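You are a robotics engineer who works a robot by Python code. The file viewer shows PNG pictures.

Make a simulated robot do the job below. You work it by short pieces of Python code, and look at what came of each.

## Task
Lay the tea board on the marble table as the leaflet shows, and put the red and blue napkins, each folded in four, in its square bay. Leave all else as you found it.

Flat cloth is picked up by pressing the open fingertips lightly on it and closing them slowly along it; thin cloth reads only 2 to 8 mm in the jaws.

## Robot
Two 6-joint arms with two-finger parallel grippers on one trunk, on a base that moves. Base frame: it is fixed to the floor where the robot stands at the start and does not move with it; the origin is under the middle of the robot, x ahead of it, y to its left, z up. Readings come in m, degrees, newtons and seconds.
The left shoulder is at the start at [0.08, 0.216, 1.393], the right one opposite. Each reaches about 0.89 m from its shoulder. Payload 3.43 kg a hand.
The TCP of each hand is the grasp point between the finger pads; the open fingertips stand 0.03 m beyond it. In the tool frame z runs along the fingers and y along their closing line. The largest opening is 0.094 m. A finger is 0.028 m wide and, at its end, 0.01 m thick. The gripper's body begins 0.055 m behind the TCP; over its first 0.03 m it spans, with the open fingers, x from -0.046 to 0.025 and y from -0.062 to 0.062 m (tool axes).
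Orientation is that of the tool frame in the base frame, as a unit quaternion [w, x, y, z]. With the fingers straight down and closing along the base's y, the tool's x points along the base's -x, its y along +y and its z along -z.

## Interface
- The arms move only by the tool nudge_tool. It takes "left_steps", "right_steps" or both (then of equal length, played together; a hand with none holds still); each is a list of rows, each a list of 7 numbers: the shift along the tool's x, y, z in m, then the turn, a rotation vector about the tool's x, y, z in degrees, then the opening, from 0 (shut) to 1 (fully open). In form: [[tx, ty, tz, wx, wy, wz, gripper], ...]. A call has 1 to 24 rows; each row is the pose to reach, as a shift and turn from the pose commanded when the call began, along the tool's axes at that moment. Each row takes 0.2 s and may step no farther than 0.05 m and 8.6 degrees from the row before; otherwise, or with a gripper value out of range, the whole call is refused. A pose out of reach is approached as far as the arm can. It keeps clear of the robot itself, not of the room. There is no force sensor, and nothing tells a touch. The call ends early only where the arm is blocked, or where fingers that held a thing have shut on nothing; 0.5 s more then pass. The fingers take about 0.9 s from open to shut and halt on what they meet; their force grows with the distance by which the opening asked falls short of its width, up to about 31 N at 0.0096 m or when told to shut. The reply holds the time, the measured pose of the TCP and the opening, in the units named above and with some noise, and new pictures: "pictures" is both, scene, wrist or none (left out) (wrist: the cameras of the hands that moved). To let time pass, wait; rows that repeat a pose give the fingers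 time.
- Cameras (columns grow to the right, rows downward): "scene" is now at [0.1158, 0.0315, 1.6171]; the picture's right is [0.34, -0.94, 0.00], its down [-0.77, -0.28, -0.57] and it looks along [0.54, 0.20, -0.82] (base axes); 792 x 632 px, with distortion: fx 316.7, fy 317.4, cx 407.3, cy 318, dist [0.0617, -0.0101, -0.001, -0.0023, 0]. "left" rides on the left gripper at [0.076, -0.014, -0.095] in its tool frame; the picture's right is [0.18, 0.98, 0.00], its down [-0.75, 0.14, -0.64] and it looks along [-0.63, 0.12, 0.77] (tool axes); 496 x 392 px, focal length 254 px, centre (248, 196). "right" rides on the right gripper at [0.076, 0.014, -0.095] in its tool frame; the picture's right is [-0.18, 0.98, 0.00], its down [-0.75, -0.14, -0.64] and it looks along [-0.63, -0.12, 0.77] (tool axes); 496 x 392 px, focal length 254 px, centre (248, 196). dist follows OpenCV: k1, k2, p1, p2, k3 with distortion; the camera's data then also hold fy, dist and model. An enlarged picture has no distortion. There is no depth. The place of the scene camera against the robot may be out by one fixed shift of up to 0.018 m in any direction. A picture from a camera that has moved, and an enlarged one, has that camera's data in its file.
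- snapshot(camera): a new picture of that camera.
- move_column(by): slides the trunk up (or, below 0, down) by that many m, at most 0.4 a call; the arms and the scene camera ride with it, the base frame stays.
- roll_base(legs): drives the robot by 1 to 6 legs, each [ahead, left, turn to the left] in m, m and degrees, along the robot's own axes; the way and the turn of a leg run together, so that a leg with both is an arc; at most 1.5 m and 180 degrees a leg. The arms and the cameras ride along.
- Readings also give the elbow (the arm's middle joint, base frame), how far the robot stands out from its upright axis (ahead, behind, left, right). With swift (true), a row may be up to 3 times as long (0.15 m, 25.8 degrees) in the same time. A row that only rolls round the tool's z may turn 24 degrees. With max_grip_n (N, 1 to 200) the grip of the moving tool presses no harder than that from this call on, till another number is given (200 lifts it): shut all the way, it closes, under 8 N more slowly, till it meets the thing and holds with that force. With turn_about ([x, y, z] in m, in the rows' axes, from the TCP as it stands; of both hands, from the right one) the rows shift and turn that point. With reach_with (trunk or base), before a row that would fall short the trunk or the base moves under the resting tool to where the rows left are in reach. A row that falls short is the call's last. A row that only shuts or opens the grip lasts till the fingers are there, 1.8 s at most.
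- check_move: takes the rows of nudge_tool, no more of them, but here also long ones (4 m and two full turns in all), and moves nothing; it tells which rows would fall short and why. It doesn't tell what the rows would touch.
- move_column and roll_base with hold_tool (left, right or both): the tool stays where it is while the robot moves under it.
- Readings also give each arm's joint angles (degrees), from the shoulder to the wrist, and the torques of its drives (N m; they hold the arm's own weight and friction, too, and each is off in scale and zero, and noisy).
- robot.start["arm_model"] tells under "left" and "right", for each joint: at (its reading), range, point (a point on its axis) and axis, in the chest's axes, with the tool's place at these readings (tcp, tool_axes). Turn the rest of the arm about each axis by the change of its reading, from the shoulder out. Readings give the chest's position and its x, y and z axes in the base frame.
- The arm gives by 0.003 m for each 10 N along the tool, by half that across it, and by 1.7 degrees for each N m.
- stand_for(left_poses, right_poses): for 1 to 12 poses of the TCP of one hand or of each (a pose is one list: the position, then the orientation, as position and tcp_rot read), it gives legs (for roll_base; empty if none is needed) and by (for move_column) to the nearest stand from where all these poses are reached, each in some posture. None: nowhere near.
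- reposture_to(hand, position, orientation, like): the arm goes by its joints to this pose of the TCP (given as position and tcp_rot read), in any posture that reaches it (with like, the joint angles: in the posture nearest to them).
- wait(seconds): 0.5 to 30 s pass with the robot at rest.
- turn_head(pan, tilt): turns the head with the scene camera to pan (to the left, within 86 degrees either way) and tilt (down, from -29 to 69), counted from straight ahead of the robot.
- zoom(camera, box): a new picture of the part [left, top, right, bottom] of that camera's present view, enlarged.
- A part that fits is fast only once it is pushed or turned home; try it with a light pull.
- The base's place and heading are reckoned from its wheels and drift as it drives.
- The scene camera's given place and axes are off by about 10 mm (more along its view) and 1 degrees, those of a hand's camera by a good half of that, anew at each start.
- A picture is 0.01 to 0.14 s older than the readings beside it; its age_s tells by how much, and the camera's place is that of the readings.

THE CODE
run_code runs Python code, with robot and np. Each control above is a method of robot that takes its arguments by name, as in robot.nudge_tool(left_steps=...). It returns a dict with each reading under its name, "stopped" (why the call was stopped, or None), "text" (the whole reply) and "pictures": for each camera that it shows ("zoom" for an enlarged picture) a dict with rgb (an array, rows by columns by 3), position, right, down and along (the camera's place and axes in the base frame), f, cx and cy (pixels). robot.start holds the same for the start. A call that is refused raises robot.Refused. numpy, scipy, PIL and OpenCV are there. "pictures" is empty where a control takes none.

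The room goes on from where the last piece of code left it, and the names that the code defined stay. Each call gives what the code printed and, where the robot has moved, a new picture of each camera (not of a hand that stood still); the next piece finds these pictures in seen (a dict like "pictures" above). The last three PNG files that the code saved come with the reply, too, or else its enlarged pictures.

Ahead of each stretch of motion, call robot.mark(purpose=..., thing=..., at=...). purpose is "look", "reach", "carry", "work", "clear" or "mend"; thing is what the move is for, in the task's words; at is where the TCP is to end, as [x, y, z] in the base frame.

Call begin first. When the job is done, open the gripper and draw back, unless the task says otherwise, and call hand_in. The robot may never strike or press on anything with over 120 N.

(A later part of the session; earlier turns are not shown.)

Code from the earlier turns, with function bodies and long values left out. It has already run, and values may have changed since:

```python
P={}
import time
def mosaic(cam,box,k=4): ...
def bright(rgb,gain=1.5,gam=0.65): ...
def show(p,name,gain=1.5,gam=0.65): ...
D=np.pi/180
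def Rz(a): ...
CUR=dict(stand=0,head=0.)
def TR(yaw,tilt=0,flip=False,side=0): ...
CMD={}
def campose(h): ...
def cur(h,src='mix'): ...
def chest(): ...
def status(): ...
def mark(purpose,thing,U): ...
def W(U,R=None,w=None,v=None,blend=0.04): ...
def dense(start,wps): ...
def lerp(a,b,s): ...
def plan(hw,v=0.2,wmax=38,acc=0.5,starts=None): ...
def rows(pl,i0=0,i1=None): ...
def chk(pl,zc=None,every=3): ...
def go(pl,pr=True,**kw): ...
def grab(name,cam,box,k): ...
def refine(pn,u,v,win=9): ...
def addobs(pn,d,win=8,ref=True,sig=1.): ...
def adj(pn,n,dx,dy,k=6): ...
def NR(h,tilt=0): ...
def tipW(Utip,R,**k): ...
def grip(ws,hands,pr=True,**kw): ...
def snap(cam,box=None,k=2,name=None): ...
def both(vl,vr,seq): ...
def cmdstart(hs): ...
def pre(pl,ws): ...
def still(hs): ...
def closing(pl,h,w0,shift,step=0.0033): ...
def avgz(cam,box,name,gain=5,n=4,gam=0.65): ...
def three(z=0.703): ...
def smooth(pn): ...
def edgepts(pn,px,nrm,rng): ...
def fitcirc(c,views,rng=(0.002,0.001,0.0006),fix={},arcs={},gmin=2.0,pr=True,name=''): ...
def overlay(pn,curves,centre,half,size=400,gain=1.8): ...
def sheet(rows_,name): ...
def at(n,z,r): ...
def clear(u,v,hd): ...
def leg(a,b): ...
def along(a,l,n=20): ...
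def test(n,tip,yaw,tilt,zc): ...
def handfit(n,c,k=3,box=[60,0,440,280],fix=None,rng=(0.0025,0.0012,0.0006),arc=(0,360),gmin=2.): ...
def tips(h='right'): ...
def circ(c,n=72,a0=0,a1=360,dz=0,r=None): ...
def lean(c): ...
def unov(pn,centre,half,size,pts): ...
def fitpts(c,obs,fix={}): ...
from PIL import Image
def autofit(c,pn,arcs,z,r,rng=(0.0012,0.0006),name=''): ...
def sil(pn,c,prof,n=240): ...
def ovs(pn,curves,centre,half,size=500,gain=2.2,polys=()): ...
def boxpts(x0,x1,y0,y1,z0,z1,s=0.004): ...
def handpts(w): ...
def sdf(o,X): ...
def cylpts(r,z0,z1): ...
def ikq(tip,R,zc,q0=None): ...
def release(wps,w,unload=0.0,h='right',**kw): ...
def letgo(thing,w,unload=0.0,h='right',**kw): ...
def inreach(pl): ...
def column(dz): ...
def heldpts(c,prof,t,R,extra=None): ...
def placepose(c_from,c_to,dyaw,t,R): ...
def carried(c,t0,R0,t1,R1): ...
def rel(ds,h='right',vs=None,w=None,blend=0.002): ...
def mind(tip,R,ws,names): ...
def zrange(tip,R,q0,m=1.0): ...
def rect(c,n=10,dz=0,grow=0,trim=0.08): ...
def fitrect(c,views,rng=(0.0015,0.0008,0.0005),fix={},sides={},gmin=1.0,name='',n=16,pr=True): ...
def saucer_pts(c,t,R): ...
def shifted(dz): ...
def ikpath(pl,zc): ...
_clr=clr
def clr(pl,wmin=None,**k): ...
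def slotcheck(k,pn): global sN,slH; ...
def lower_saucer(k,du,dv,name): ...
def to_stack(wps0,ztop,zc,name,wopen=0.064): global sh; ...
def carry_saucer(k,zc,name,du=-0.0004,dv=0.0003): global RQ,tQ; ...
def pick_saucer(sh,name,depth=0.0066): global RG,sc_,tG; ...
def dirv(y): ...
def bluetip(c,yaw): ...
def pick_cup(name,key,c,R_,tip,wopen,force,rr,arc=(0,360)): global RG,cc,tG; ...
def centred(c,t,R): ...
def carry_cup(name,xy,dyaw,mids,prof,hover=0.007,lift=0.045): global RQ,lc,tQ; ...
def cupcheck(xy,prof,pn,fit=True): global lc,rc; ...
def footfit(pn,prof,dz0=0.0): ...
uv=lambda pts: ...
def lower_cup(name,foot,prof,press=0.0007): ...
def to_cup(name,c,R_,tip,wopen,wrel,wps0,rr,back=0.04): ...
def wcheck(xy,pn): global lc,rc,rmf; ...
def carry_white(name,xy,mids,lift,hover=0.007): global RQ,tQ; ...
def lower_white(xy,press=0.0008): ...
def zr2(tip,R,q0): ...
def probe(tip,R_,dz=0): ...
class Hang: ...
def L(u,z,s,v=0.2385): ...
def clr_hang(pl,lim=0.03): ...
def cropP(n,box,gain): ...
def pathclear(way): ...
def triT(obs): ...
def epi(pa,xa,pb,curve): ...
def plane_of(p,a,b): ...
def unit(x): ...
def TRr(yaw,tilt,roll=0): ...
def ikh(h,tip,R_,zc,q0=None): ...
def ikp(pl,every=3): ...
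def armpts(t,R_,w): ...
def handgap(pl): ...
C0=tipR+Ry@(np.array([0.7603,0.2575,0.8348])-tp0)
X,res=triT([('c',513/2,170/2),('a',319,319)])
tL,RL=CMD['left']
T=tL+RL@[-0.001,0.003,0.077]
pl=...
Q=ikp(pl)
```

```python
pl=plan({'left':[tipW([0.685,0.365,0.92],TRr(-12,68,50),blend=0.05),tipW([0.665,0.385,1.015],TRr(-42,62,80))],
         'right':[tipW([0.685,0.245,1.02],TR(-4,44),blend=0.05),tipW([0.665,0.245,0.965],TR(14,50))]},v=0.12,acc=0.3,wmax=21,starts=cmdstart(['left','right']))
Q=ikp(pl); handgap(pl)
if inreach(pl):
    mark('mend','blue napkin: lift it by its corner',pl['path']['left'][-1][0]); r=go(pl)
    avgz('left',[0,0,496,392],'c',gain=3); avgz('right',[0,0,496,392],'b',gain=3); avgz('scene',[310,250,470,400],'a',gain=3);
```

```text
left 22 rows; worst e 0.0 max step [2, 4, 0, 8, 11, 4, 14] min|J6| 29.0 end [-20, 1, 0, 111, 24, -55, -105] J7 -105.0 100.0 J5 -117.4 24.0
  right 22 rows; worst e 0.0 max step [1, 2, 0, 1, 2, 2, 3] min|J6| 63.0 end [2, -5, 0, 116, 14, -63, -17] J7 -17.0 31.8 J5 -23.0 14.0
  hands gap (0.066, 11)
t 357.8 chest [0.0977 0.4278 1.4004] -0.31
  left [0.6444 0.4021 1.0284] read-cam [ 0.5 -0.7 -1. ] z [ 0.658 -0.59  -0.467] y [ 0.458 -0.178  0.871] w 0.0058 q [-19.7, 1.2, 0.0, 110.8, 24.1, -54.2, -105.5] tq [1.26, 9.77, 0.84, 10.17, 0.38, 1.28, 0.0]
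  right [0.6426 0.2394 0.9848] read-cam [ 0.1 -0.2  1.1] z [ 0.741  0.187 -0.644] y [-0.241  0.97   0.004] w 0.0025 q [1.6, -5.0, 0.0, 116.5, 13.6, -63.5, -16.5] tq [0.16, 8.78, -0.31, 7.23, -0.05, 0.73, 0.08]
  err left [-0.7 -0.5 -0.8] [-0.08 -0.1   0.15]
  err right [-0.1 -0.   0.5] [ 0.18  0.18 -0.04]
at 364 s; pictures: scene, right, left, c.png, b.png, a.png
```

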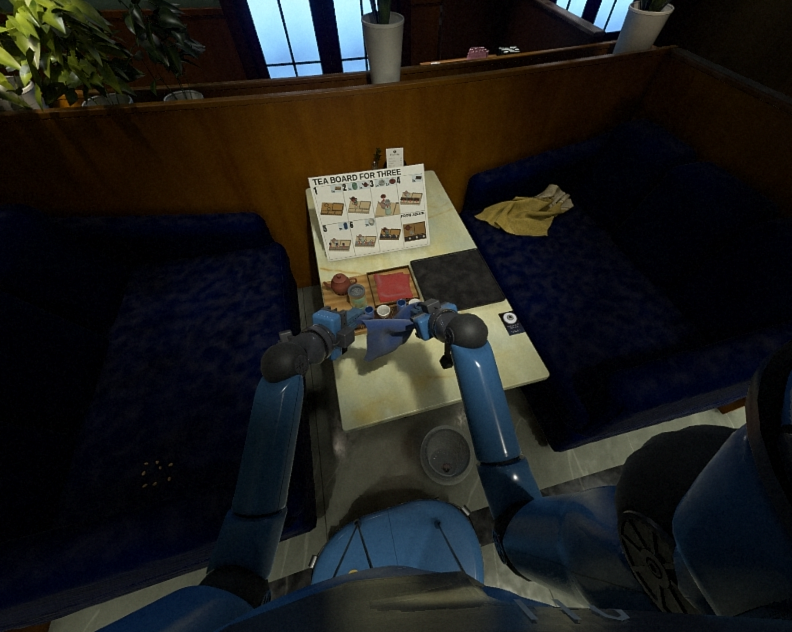

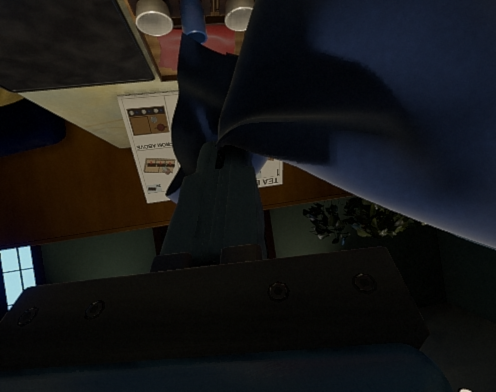

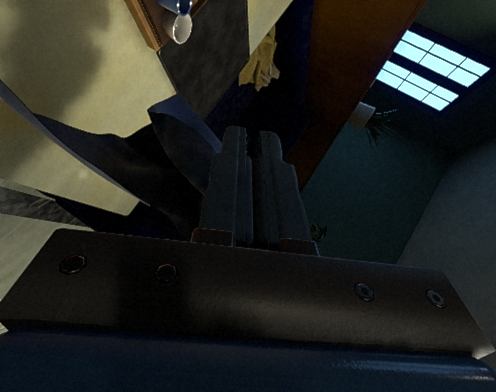

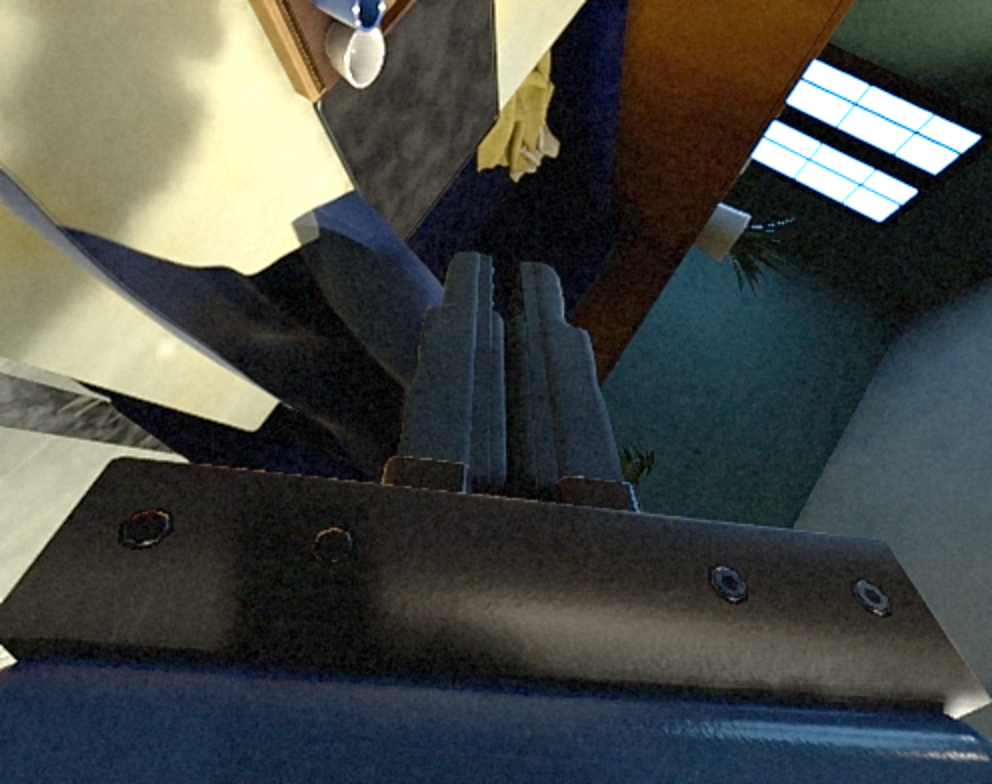

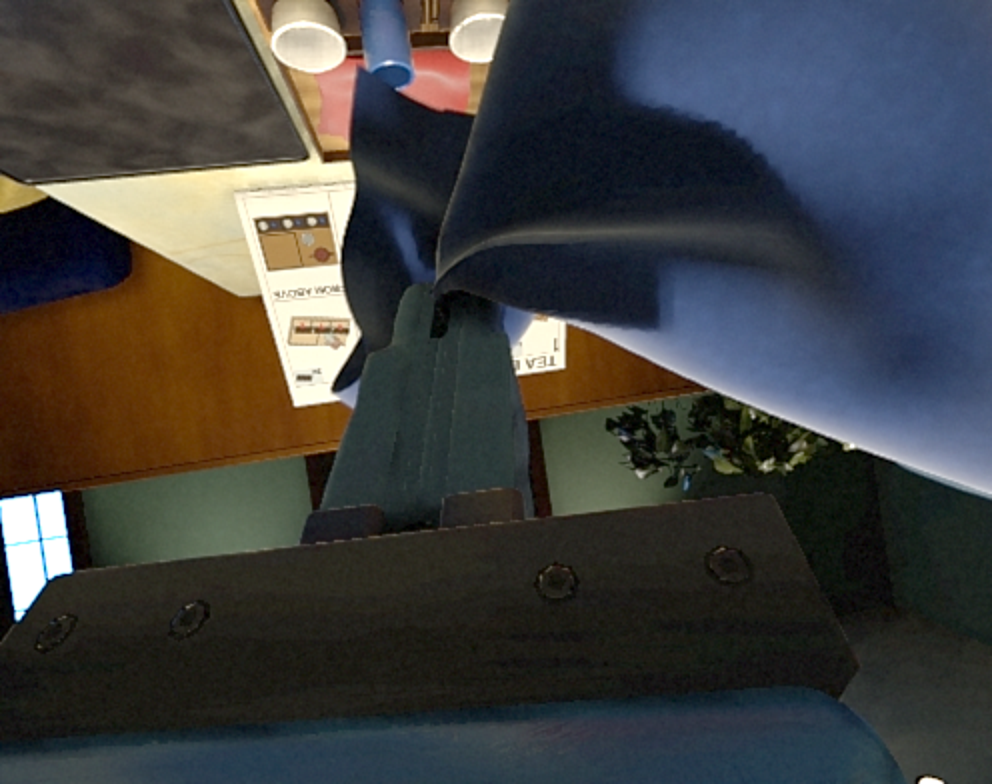

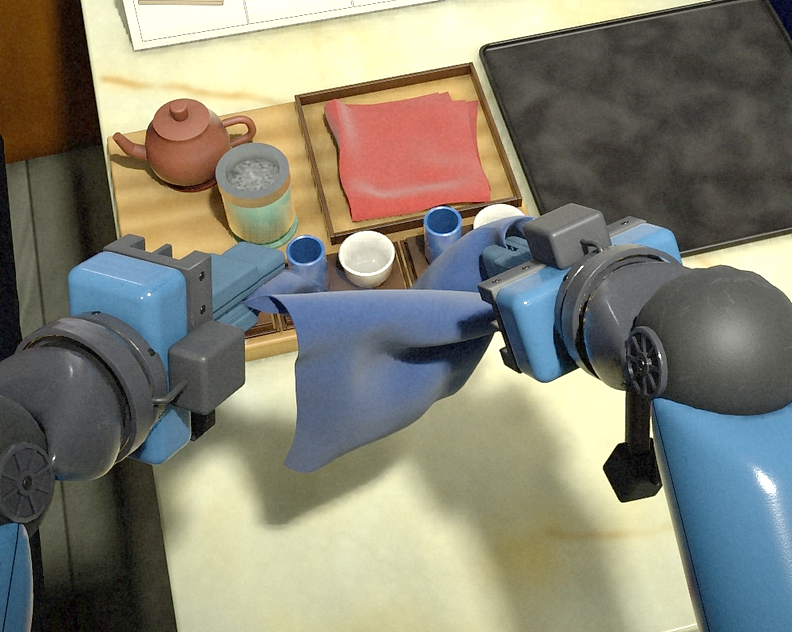

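```python
letgo('blue napkin',0.04)
pl=plan({'left':[tipW([0.665,0.38,1.035],TRr(-45,62,82),blend=0.03),tipW([0.665,0.37,1.07],TRr(-50,62,85))],
         'right':[tipW([0.635,0.22,0.965],TR(20,54),w=0.05,blend=0.03),tipW([0.605,0.215,0.905],TR(35,68),w=0.06)]},v=0.10,acc=0.3,wmax=25,starts=cmdstart(['left','right']))
Q=ikp(pl); handgap(pl); clr(pl)
if inreach(pl):
    mark('mend','blue napkin: take the next corner with the right hand',pl['path']['right'][-1][0]); r=go(pl)
    avgz('left',[0,0,496,392],'c',gain=3); avgz('right',[0,0,496,392],'b',gain=3); avgz('scene',[310,250,470,400],'a',gain=3);
```

```text
left 8 rows; worst e 0.0 max step [1, 1, 0, 1, 2, 3, 2] min|J6| 54.3 end [-18, 7, 0, 114, 31, -67, -114] J7 -114.0 -105.5 J5 24.0 31.0
  right 8 rows; worst e 0.0 max step [5, 2, 0, 5, 10, 2, 12] min|J6| 59.0 end [26, -12, 0, 100, 66, -63, -80] J7 -80.0 -16.5 J5 13.6 66.0
  hands gap (0.098, 0)
  clear: []
t 368.3 chest [0.0976 0.4277 1.4004] -0.31
  left [0.6475 0.3901 1.0838] read-cam [ 0.5 -0.7 -0.6] z [ 0.567 -0.674 -0.473] y [ 0.374 -0.301  0.877] w 0.0058 q [-17.7, 7.1, 0.0, 114.5, 30.4, -67.1, -114.1] tq [0.88, 11.02, 0.7, 8.92, 0.51, 1.21, 0.09]
  right [0.5821 0.199  0.917 ] read-cam [-0.   0.   1.1] z [ 0.761  0.529 -0.376] y [-0.571  0.821 -0.003] w 0.0605 q [25.5, -12.1, 0.0, 101.0, 65.5, -62.4, -79.4] tq [-0.55, 6.01, -0.36, 7.56, 0.89, 0.13, 0.12]
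  err left [-0.6 -0.1 -0.4] [0.   0.37 0.2 ]
  err right [-0.2  0.1  0.7] [-0.16 -0.02 -0.17]
at 373 s; pictures: scene, right, left, c.png, b.png, a.png
```

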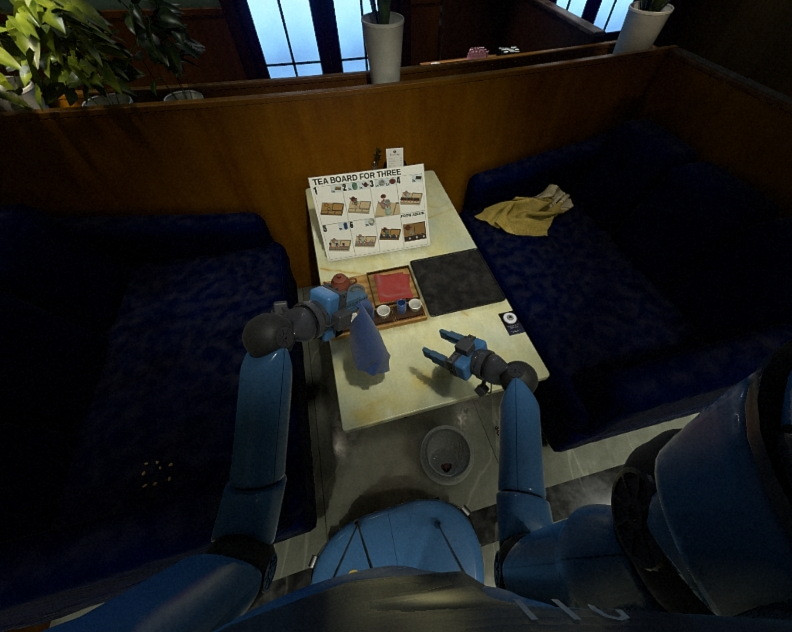

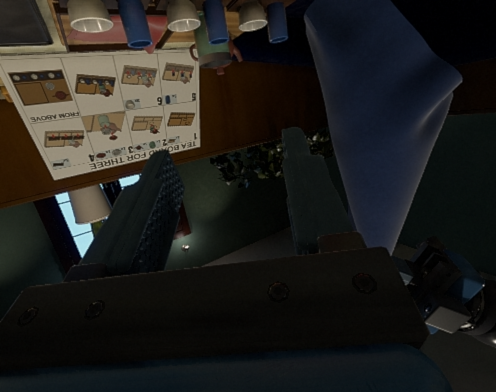

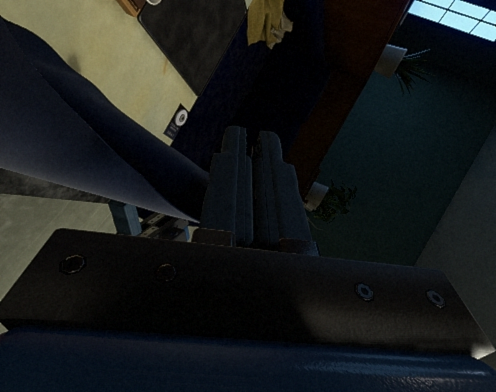

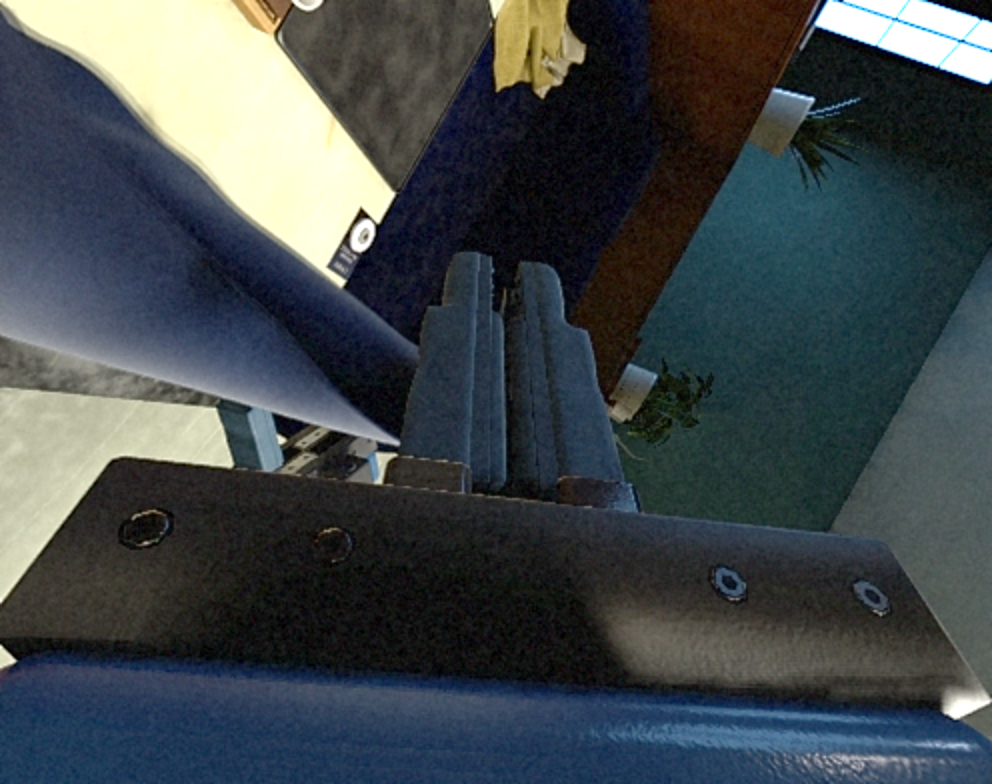

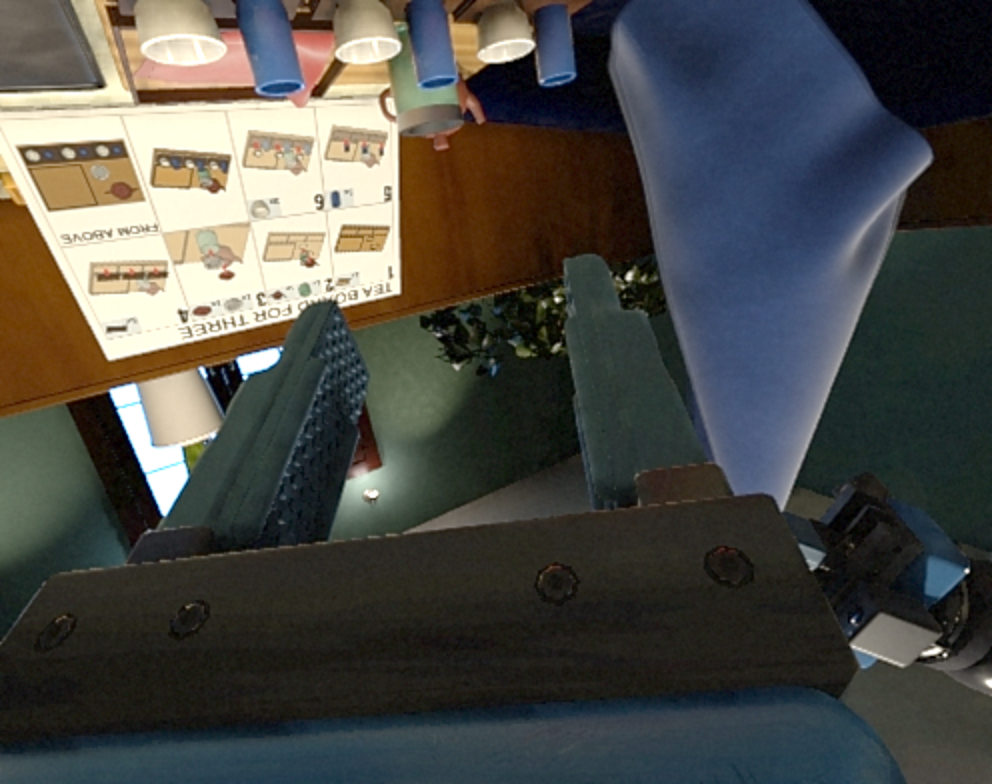

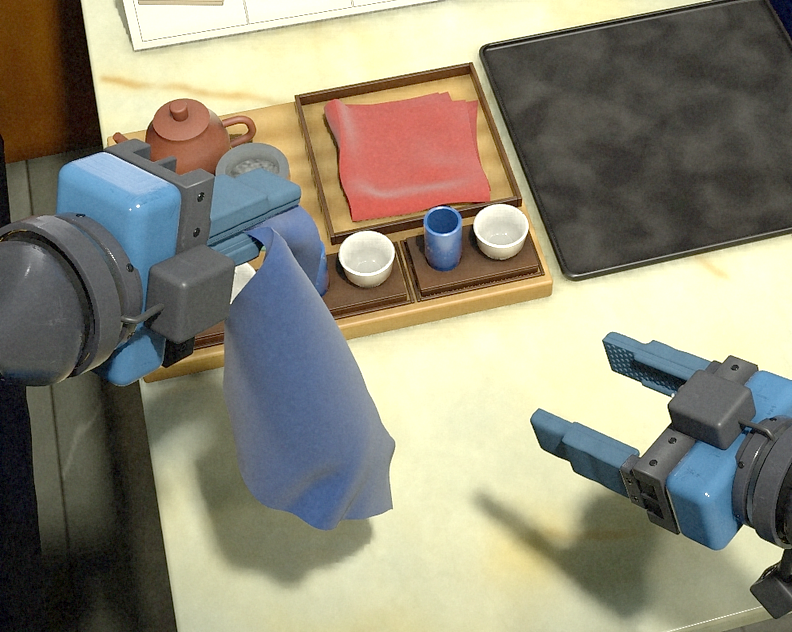

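```python
def grabavg(name,cam,box,k,n=3):
    ps=[mosaic(cam,box,k) for i in range(n)]
    sh=np.min([p['rgb'].shape for p in ps],0); p=ps[0]; p['rgb']=np.mean([q['rgb'][:sh[0],:sh[1]].astype(float) for q in ps],0)
    p['stand']=CUR['stand']; p['head']=CUR['head']; P[name]=p; return p
p=grabavg('SH','scene',[335,285,410,385],6); Image.fromarray(bright(p['rgb'],3.2,0.65)).resize((p['rgb'].shape[1]*2,p['rgb'].shape[0]*2),Image.BICUBIC).save('a.png'); print(p['rgb'].shape)
p=grabavg('RH','right',[270,0,496,280],4); show(p,'b',gain=5); print(p['rgb'].shape)
p=grabavg('LH','left',[0,0,260,250],4); show(p,'c',gain=6); print(p['rgb'].shape)
```

```text
(928, 791, 3)
(1175, 927, 3)
(1026, 1115, 3)
at 373 s; pictures: a.png, b.png, c.png
```

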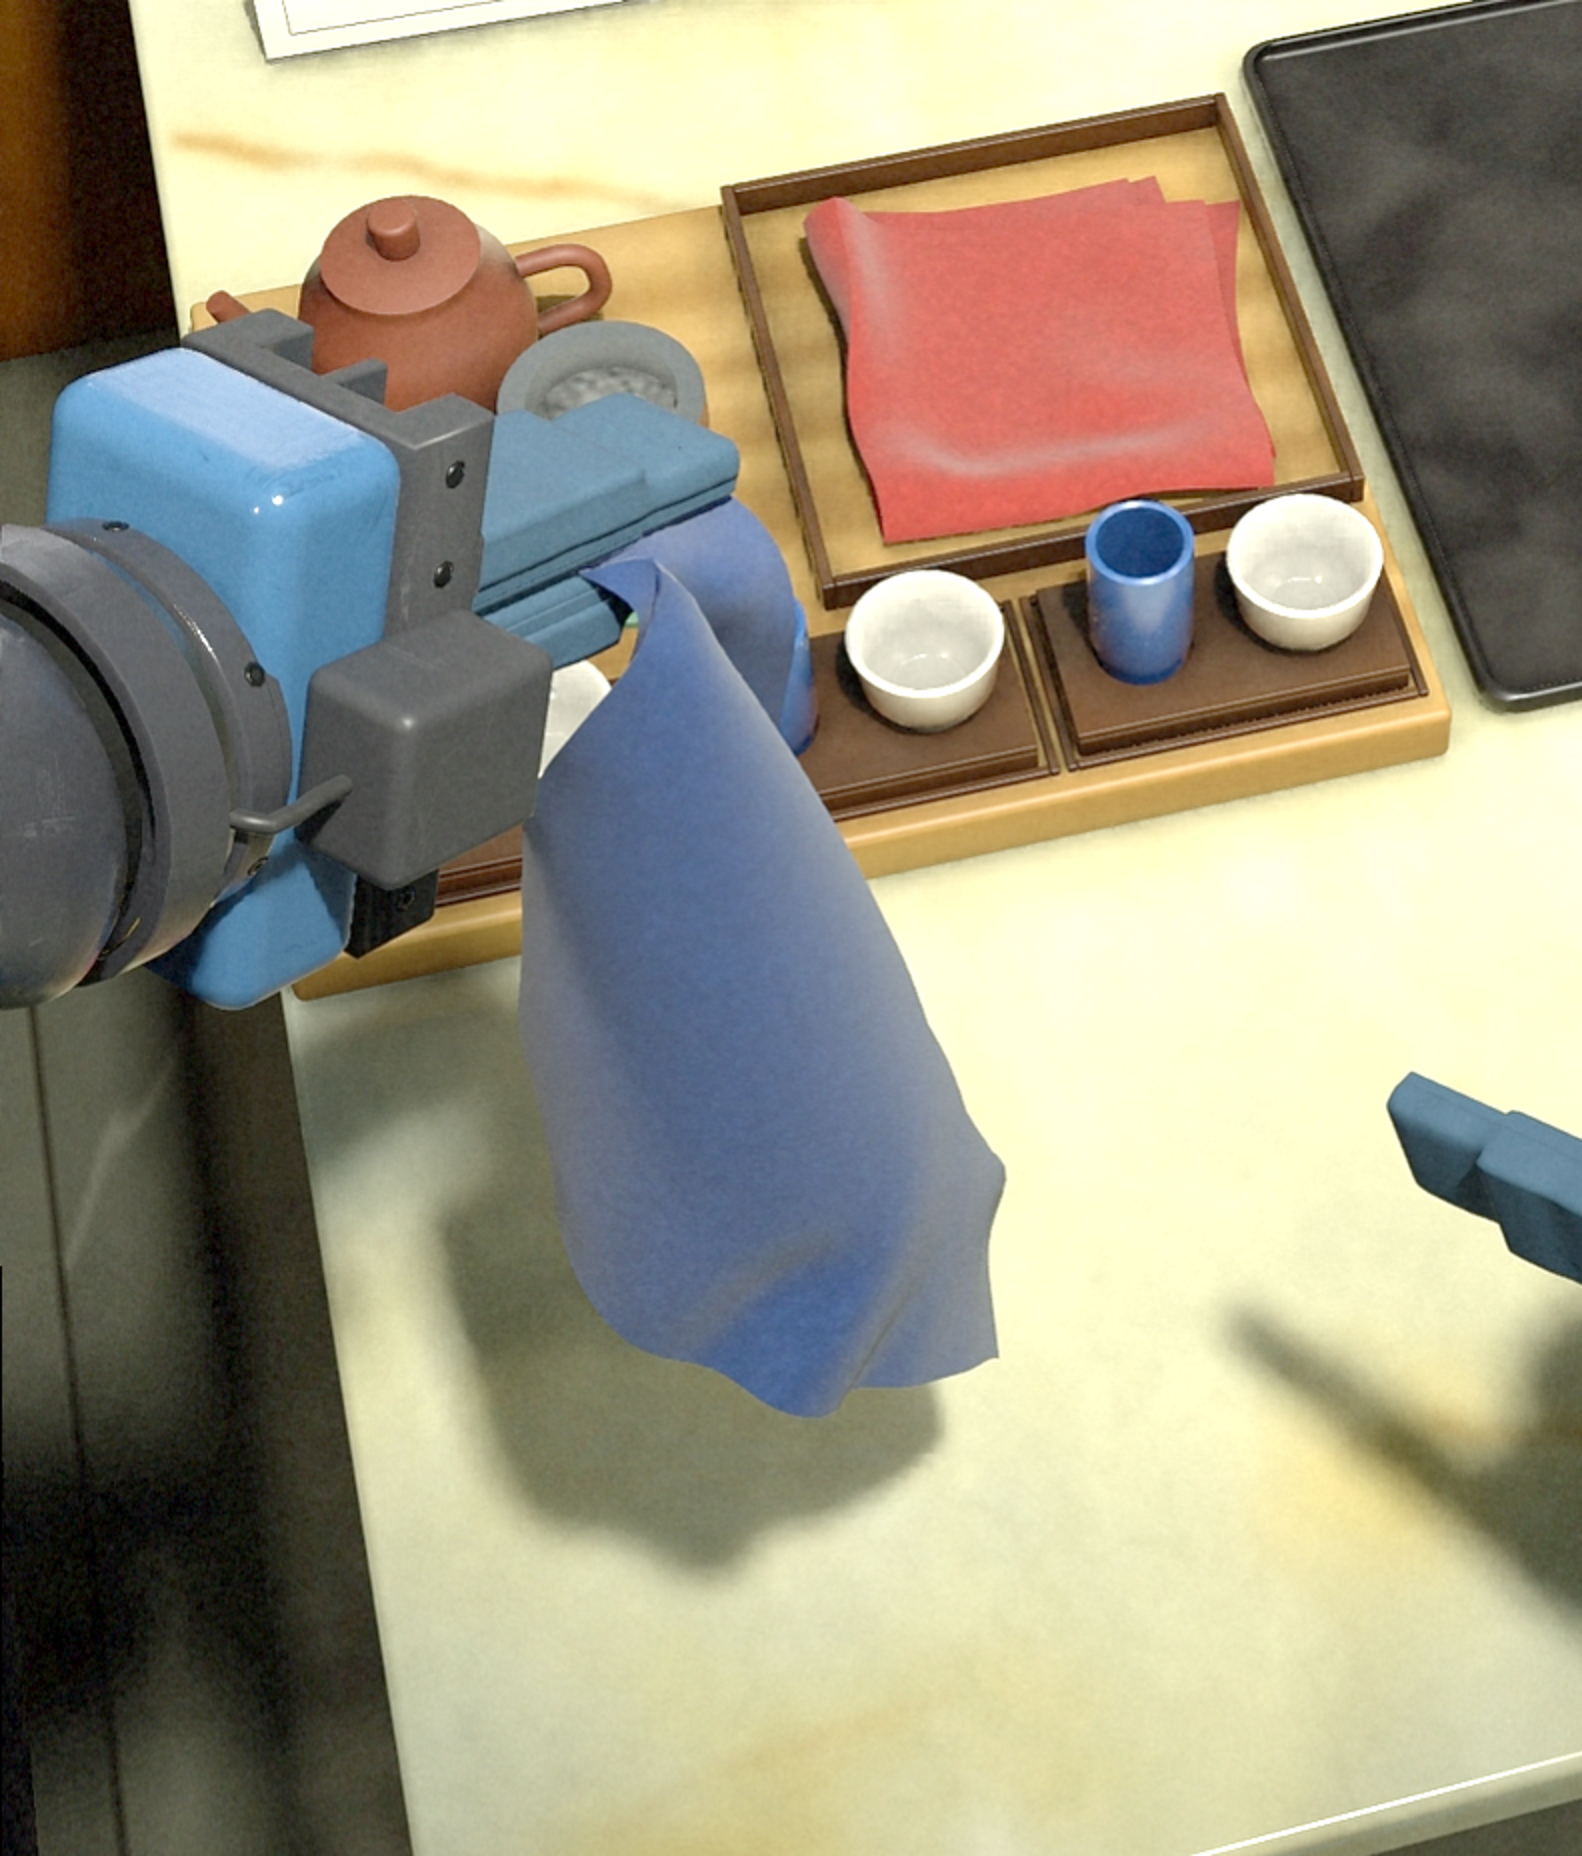

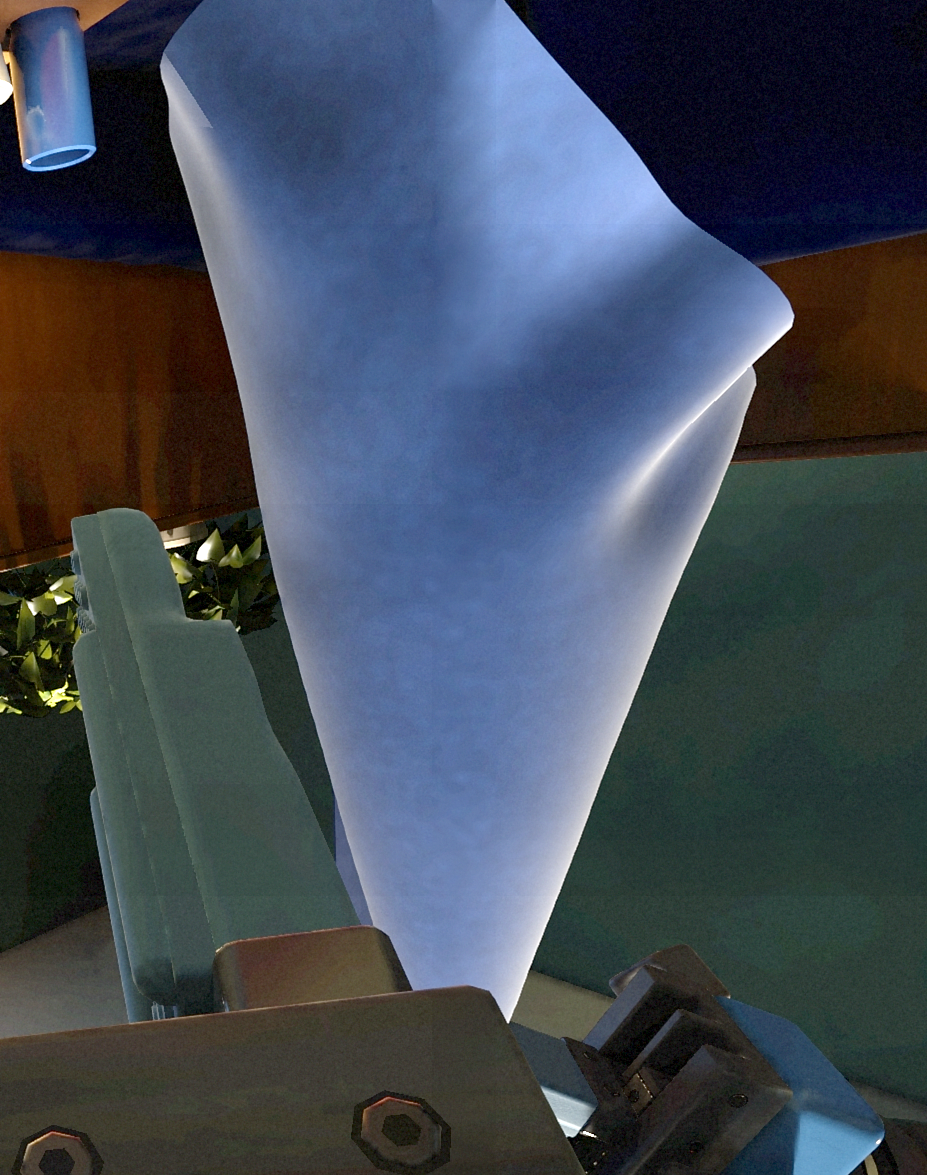

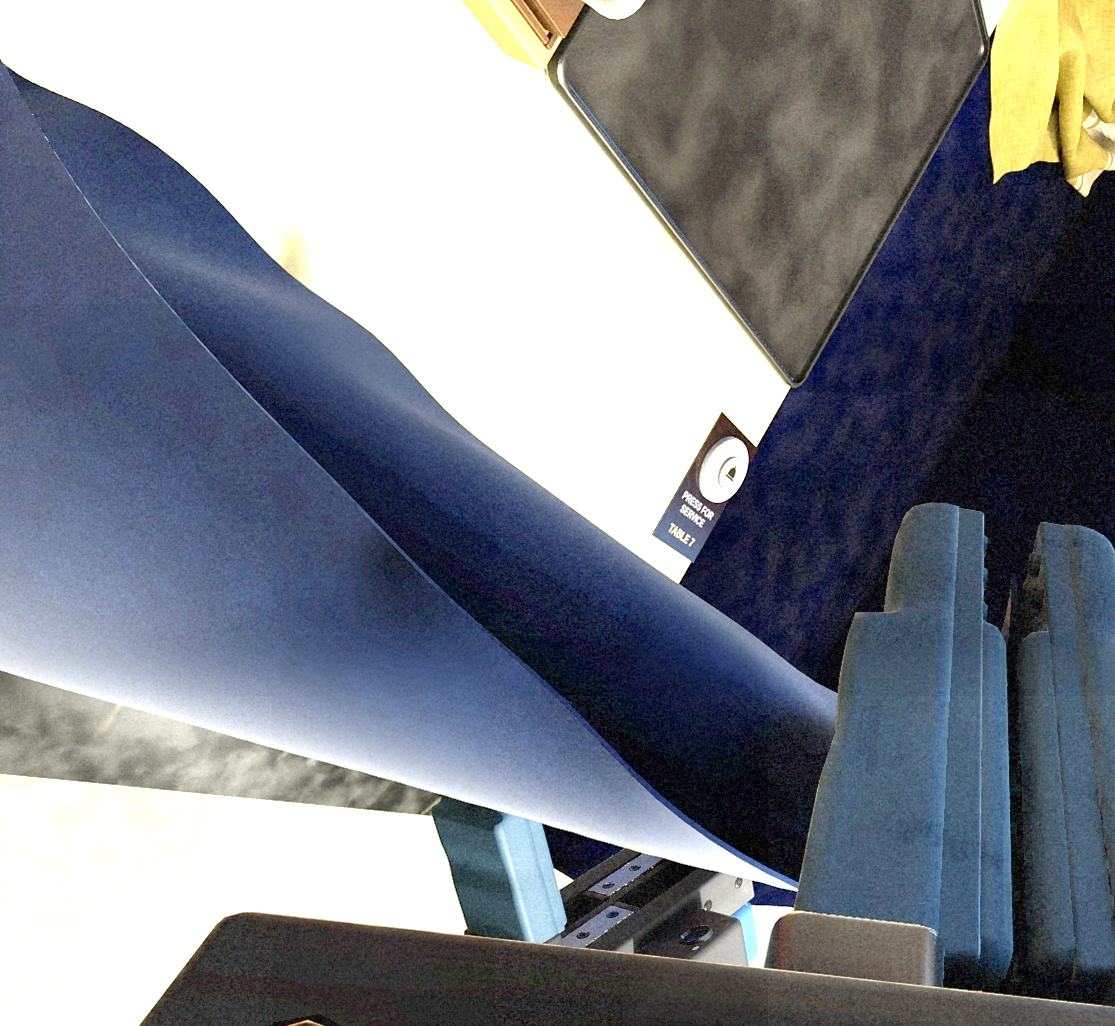

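```python
tL,RL=CMD['left']; tpL=tL+0.03*RL[:,2]
for dy in (-50,-60,-70,-80):
  for tp in ([0.65,0.37,1.08],[0.62,0.36,1.08]):
    pl=plan({'left':[tipW(tp,Rz(dy*D)@RL)]},v=0.1,acc=0.3,wmax=28,starts=cmdstart(['left'])); print(dy,tp); ikp(pl)
print(triT([('SH',810/2,1415/2),('RH',792,318)]),triT([('SH',1000/2,1165/2),('RH',162,65)]))
```

```text
-50 [0.65, 0.37, 1.08]
  left 11 rows; worst e 0.0 max step [2, 3, 0, 5, 5, 4, 6] min|J6| 67.1 end [-7, 29, 0, 85, 65, -102, -155] J7 -155.0 -114.1 J5 30.4 65.0
-50 [0.62, 0.36, 1.08]
  left 11 rows; worst e 0.0 max step [2, 2, 0, 3, 5, 4, 5] min|J6| 67.1 end [-9, 24, 0, 92, 65, -102, -152] J7 -152.0 -114.1 J5 30.4 65.0
-60 [0.65, 0.37, 1.08]
  left 13 rows; worst e 0.0 max step [2, 3, 0, 5, 6, 5, 6] min|J6| 67.1 end [-8, 34, 0, 74, 66, -109, -163] J7 -163.0 -114.1 J5 30.4 66.0
-60 [0.62, 0.36, 1.08]
  left 13 rows; worst e 0.0 max step [2, 3, 0, 4, 6, 4, 5] min|J6| 67.1 end [-10, 30, 0, 82, 67, -109, -159] J7 -159.0 -114.1 J5 30.4 67.0
-70 [0.65, 0.37, 1.08]
  left 15 rows; worst e 0.0001 max step [2, 3, 0, 5, 6, 4, 5] min|J6| 67.1 end [-9, 41, 0, 63, 65, -114, -172] J7 -172.0 -114.1 J5 30.4 66.0
-70 [0.62, 0.36, 1.08]
  left 15 rows; worst e 0.0 max step [2, 3, 0, 5, 6, 4, 5] min|J6| 67.1 end [-10, 36, 0, 72, 67, -115, -167] J7 -167.0 -114.1 J5 30.4 67.0
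-80 [0.65, 0.37, 1.08]
  left 17 rows; worst e 0.0309 max step [2, 3, 0, 6, 6, 4, 5] min|J6| 67.1 end [-10, 42, 0, 60, 65, -115, -172] J7 -172.0 -114.1 J5 30.4 66.0
-80 [0.62, 0.36, 1.08]
  left 17 rows; worst e 0.0248 max step [2, 3, 0, 5, 5, 4, 5] min|J6| 67.1 end [-12, 39, 0, 66, 67, -115, -172] J7 -172.0 -114.1 J5 30.4 67.0
(array([0.5603, 0.3806, 0.8853]), [0.002, 0.002]) (array([0.6435, 0.3228, 0.8185]), [0.0024, 0.0024])
at 373 s; pictures: none, as the robot has not moved
```

```python
pl=plan({'left':[tipW([0.64,0.365,1.08],Rz(-58*D)@RL)]},v=0.1,acc=0.3,wmax=26,starts=cmdstart(['left'])); ikp(pl); handgap(pl)
def views(tag,sb=[335,285,420,390],rb=[230,0,496,280],lb=[0,0,260,250]):
    p=grabavg('S'+tag,'scene',sb,6); Image.fromarray(bright(p['rgb'],3.2,0.65)).resize((int(p['rgb'].shape[1]*1.5),int(p['rgb'].shape[0]*1.5)),Image.BICUBIC).save('a.png')
    p=grabavg('R'+tag,'right',rb,4); show(p,'b',gain=5)
    p=grabavg('L'+tag,'left',lb,3); show(p,'c',gain=5)
if inreach(pl):
    mark('mend','blue napkin: turn its next corner to the right hand',pl['path']['left'][-1][0]); r=go(pl)
    time.sleep(1.5) if 'time' in globals() else __import__('time').sleep(1.5)
    views('I')
```

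```text
left 14 rows; worst e 0.0 max step [2, 3, 0, 4, 5, 4, 5] min|J6| 67.1 end [-9, 32, 0, 79, 66, -107, -160] J7 -160.0 -114.1 J5 30.4 66.0
  hands gap (0.194, 4)
t 376.4 chest [0.0977 0.4277 1.4004] -0.31
  left [0.6473 0.3897 1.0934] read-cam [ 0.8 -0.5 -0.8] z [-0.274 -0.839 -0.47 ] y [-0.062 -0.473  0.879] w 0.0058 q [-8.5, 31.7, 0.0, 79.0, 65.9, -107.5, -160.5] tq [0.94, 17.39, 0.8, 7.82, 1.14, 0.37, -0.02]
  right [0.5822 0.199  0.9167] read-cam [ 0.1 -0.1  1.2] z [ 0.761  0.529 -0.376] y [-0.571  0.821 -0.003] w 0.0605 q [25.5, -12.1, 0.0, 101.0, 65.5, -62.4, -79.4] tq [-0.16, 5.83, -0.31, 7.28, 0.98, 0.08, 0.08]
  err left [-0.7 -0.6 -0.7] [-0.01 -0.08  0.06]
at 381 s; pictures: scene, left, a.png, b.png, c.png
```

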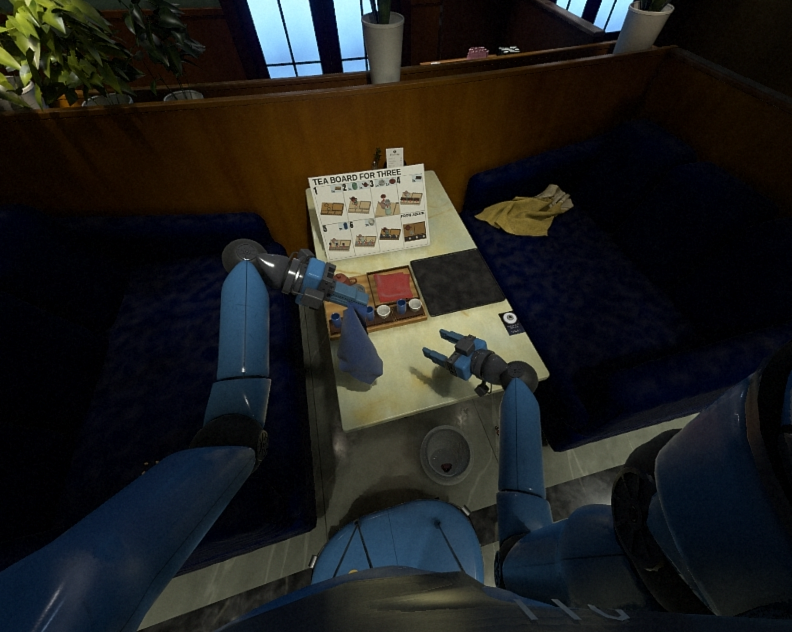

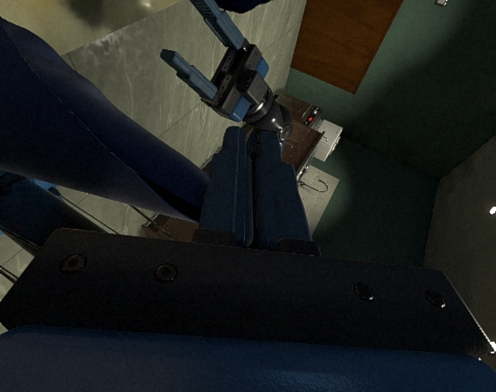

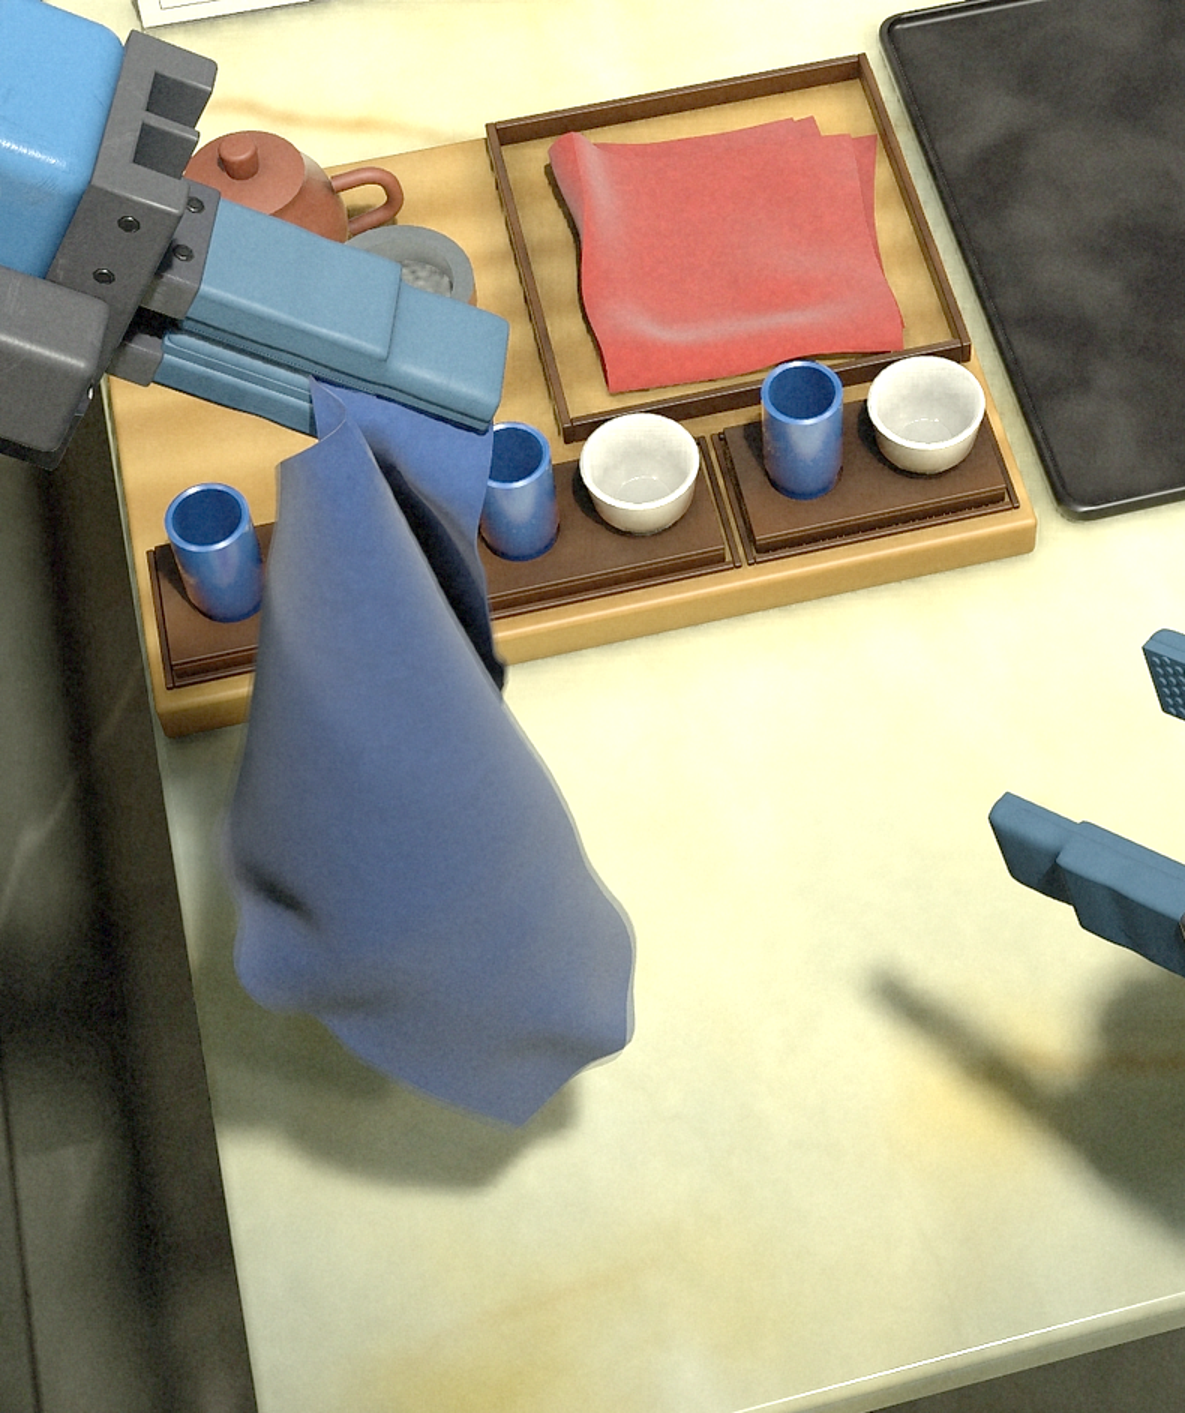

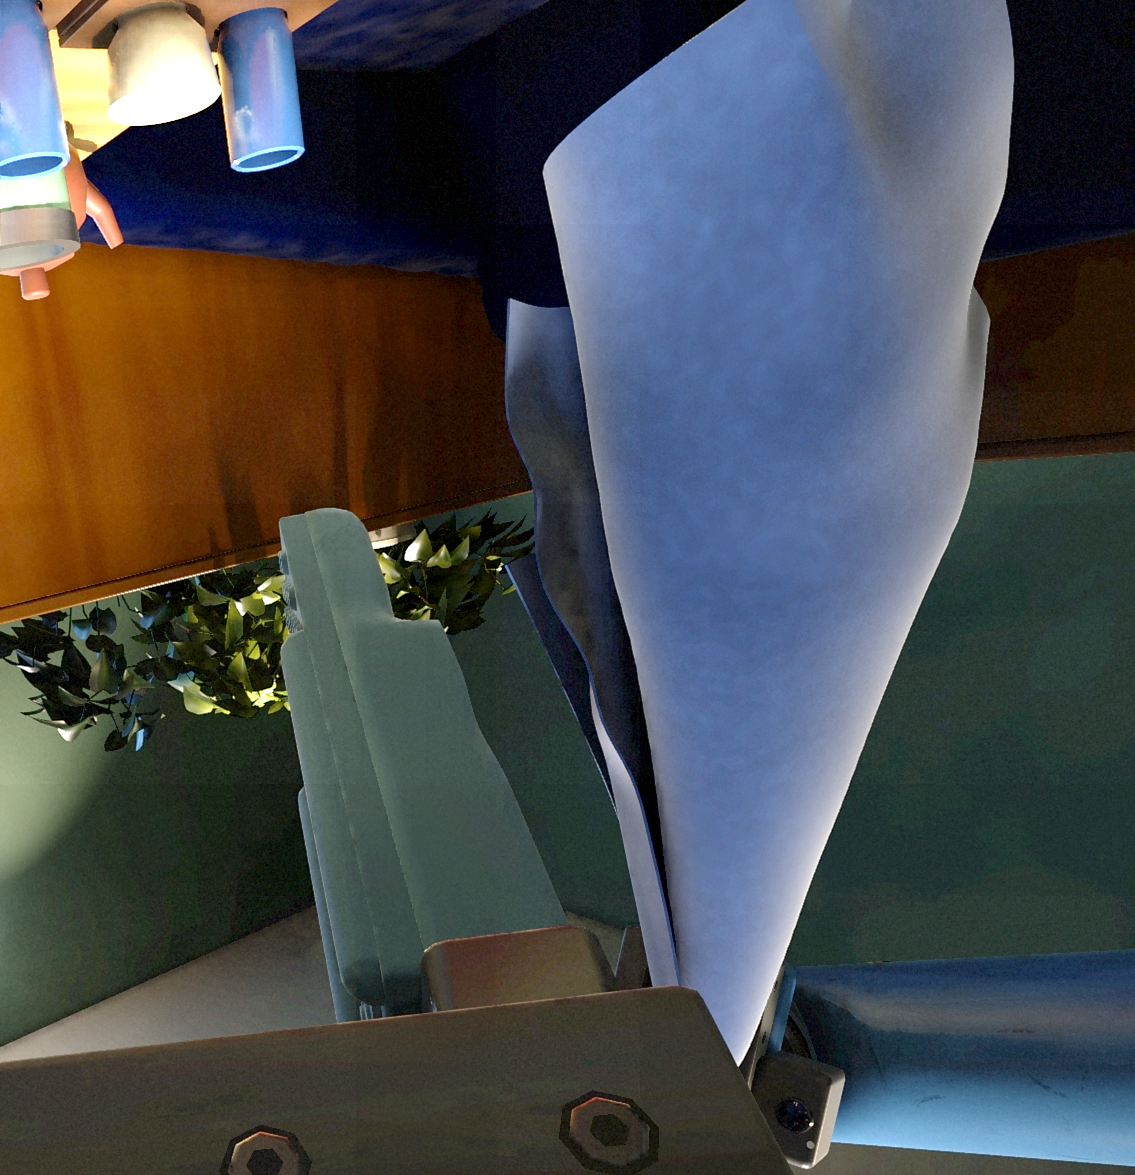

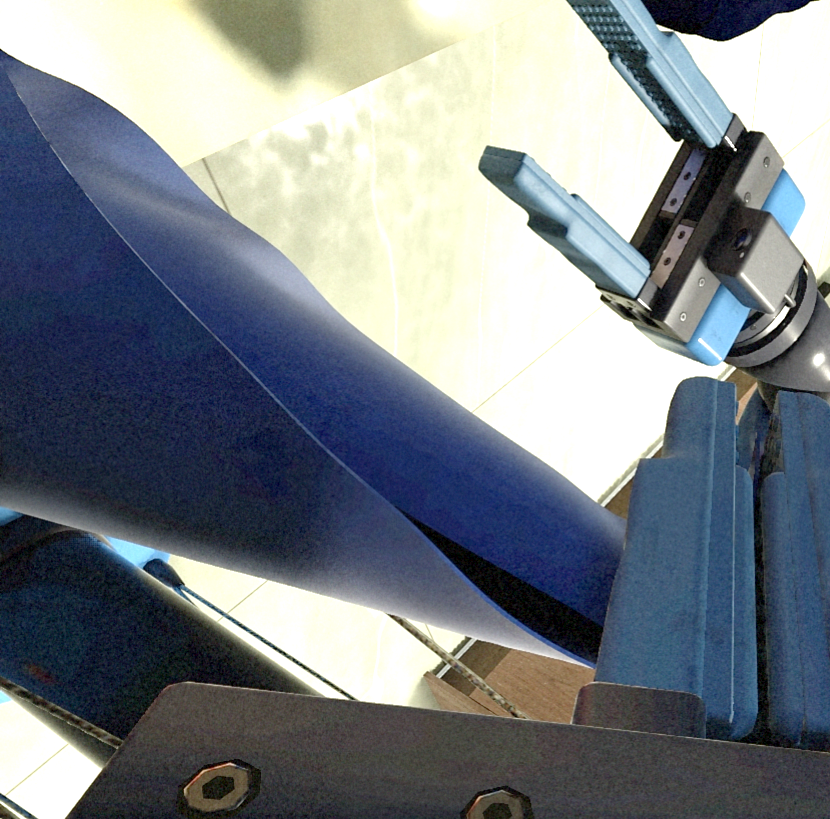

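```python
views('I',rb=[310,0,440,250],lb=[0,0,220,200])
print(P['RI']['rgb'].shape,P['LI']['rgb'].shape)
```

```text
(1027, 759, 3) (644, 741, 3)
at 381 s; pictures: a.png, b.png, c.png
```

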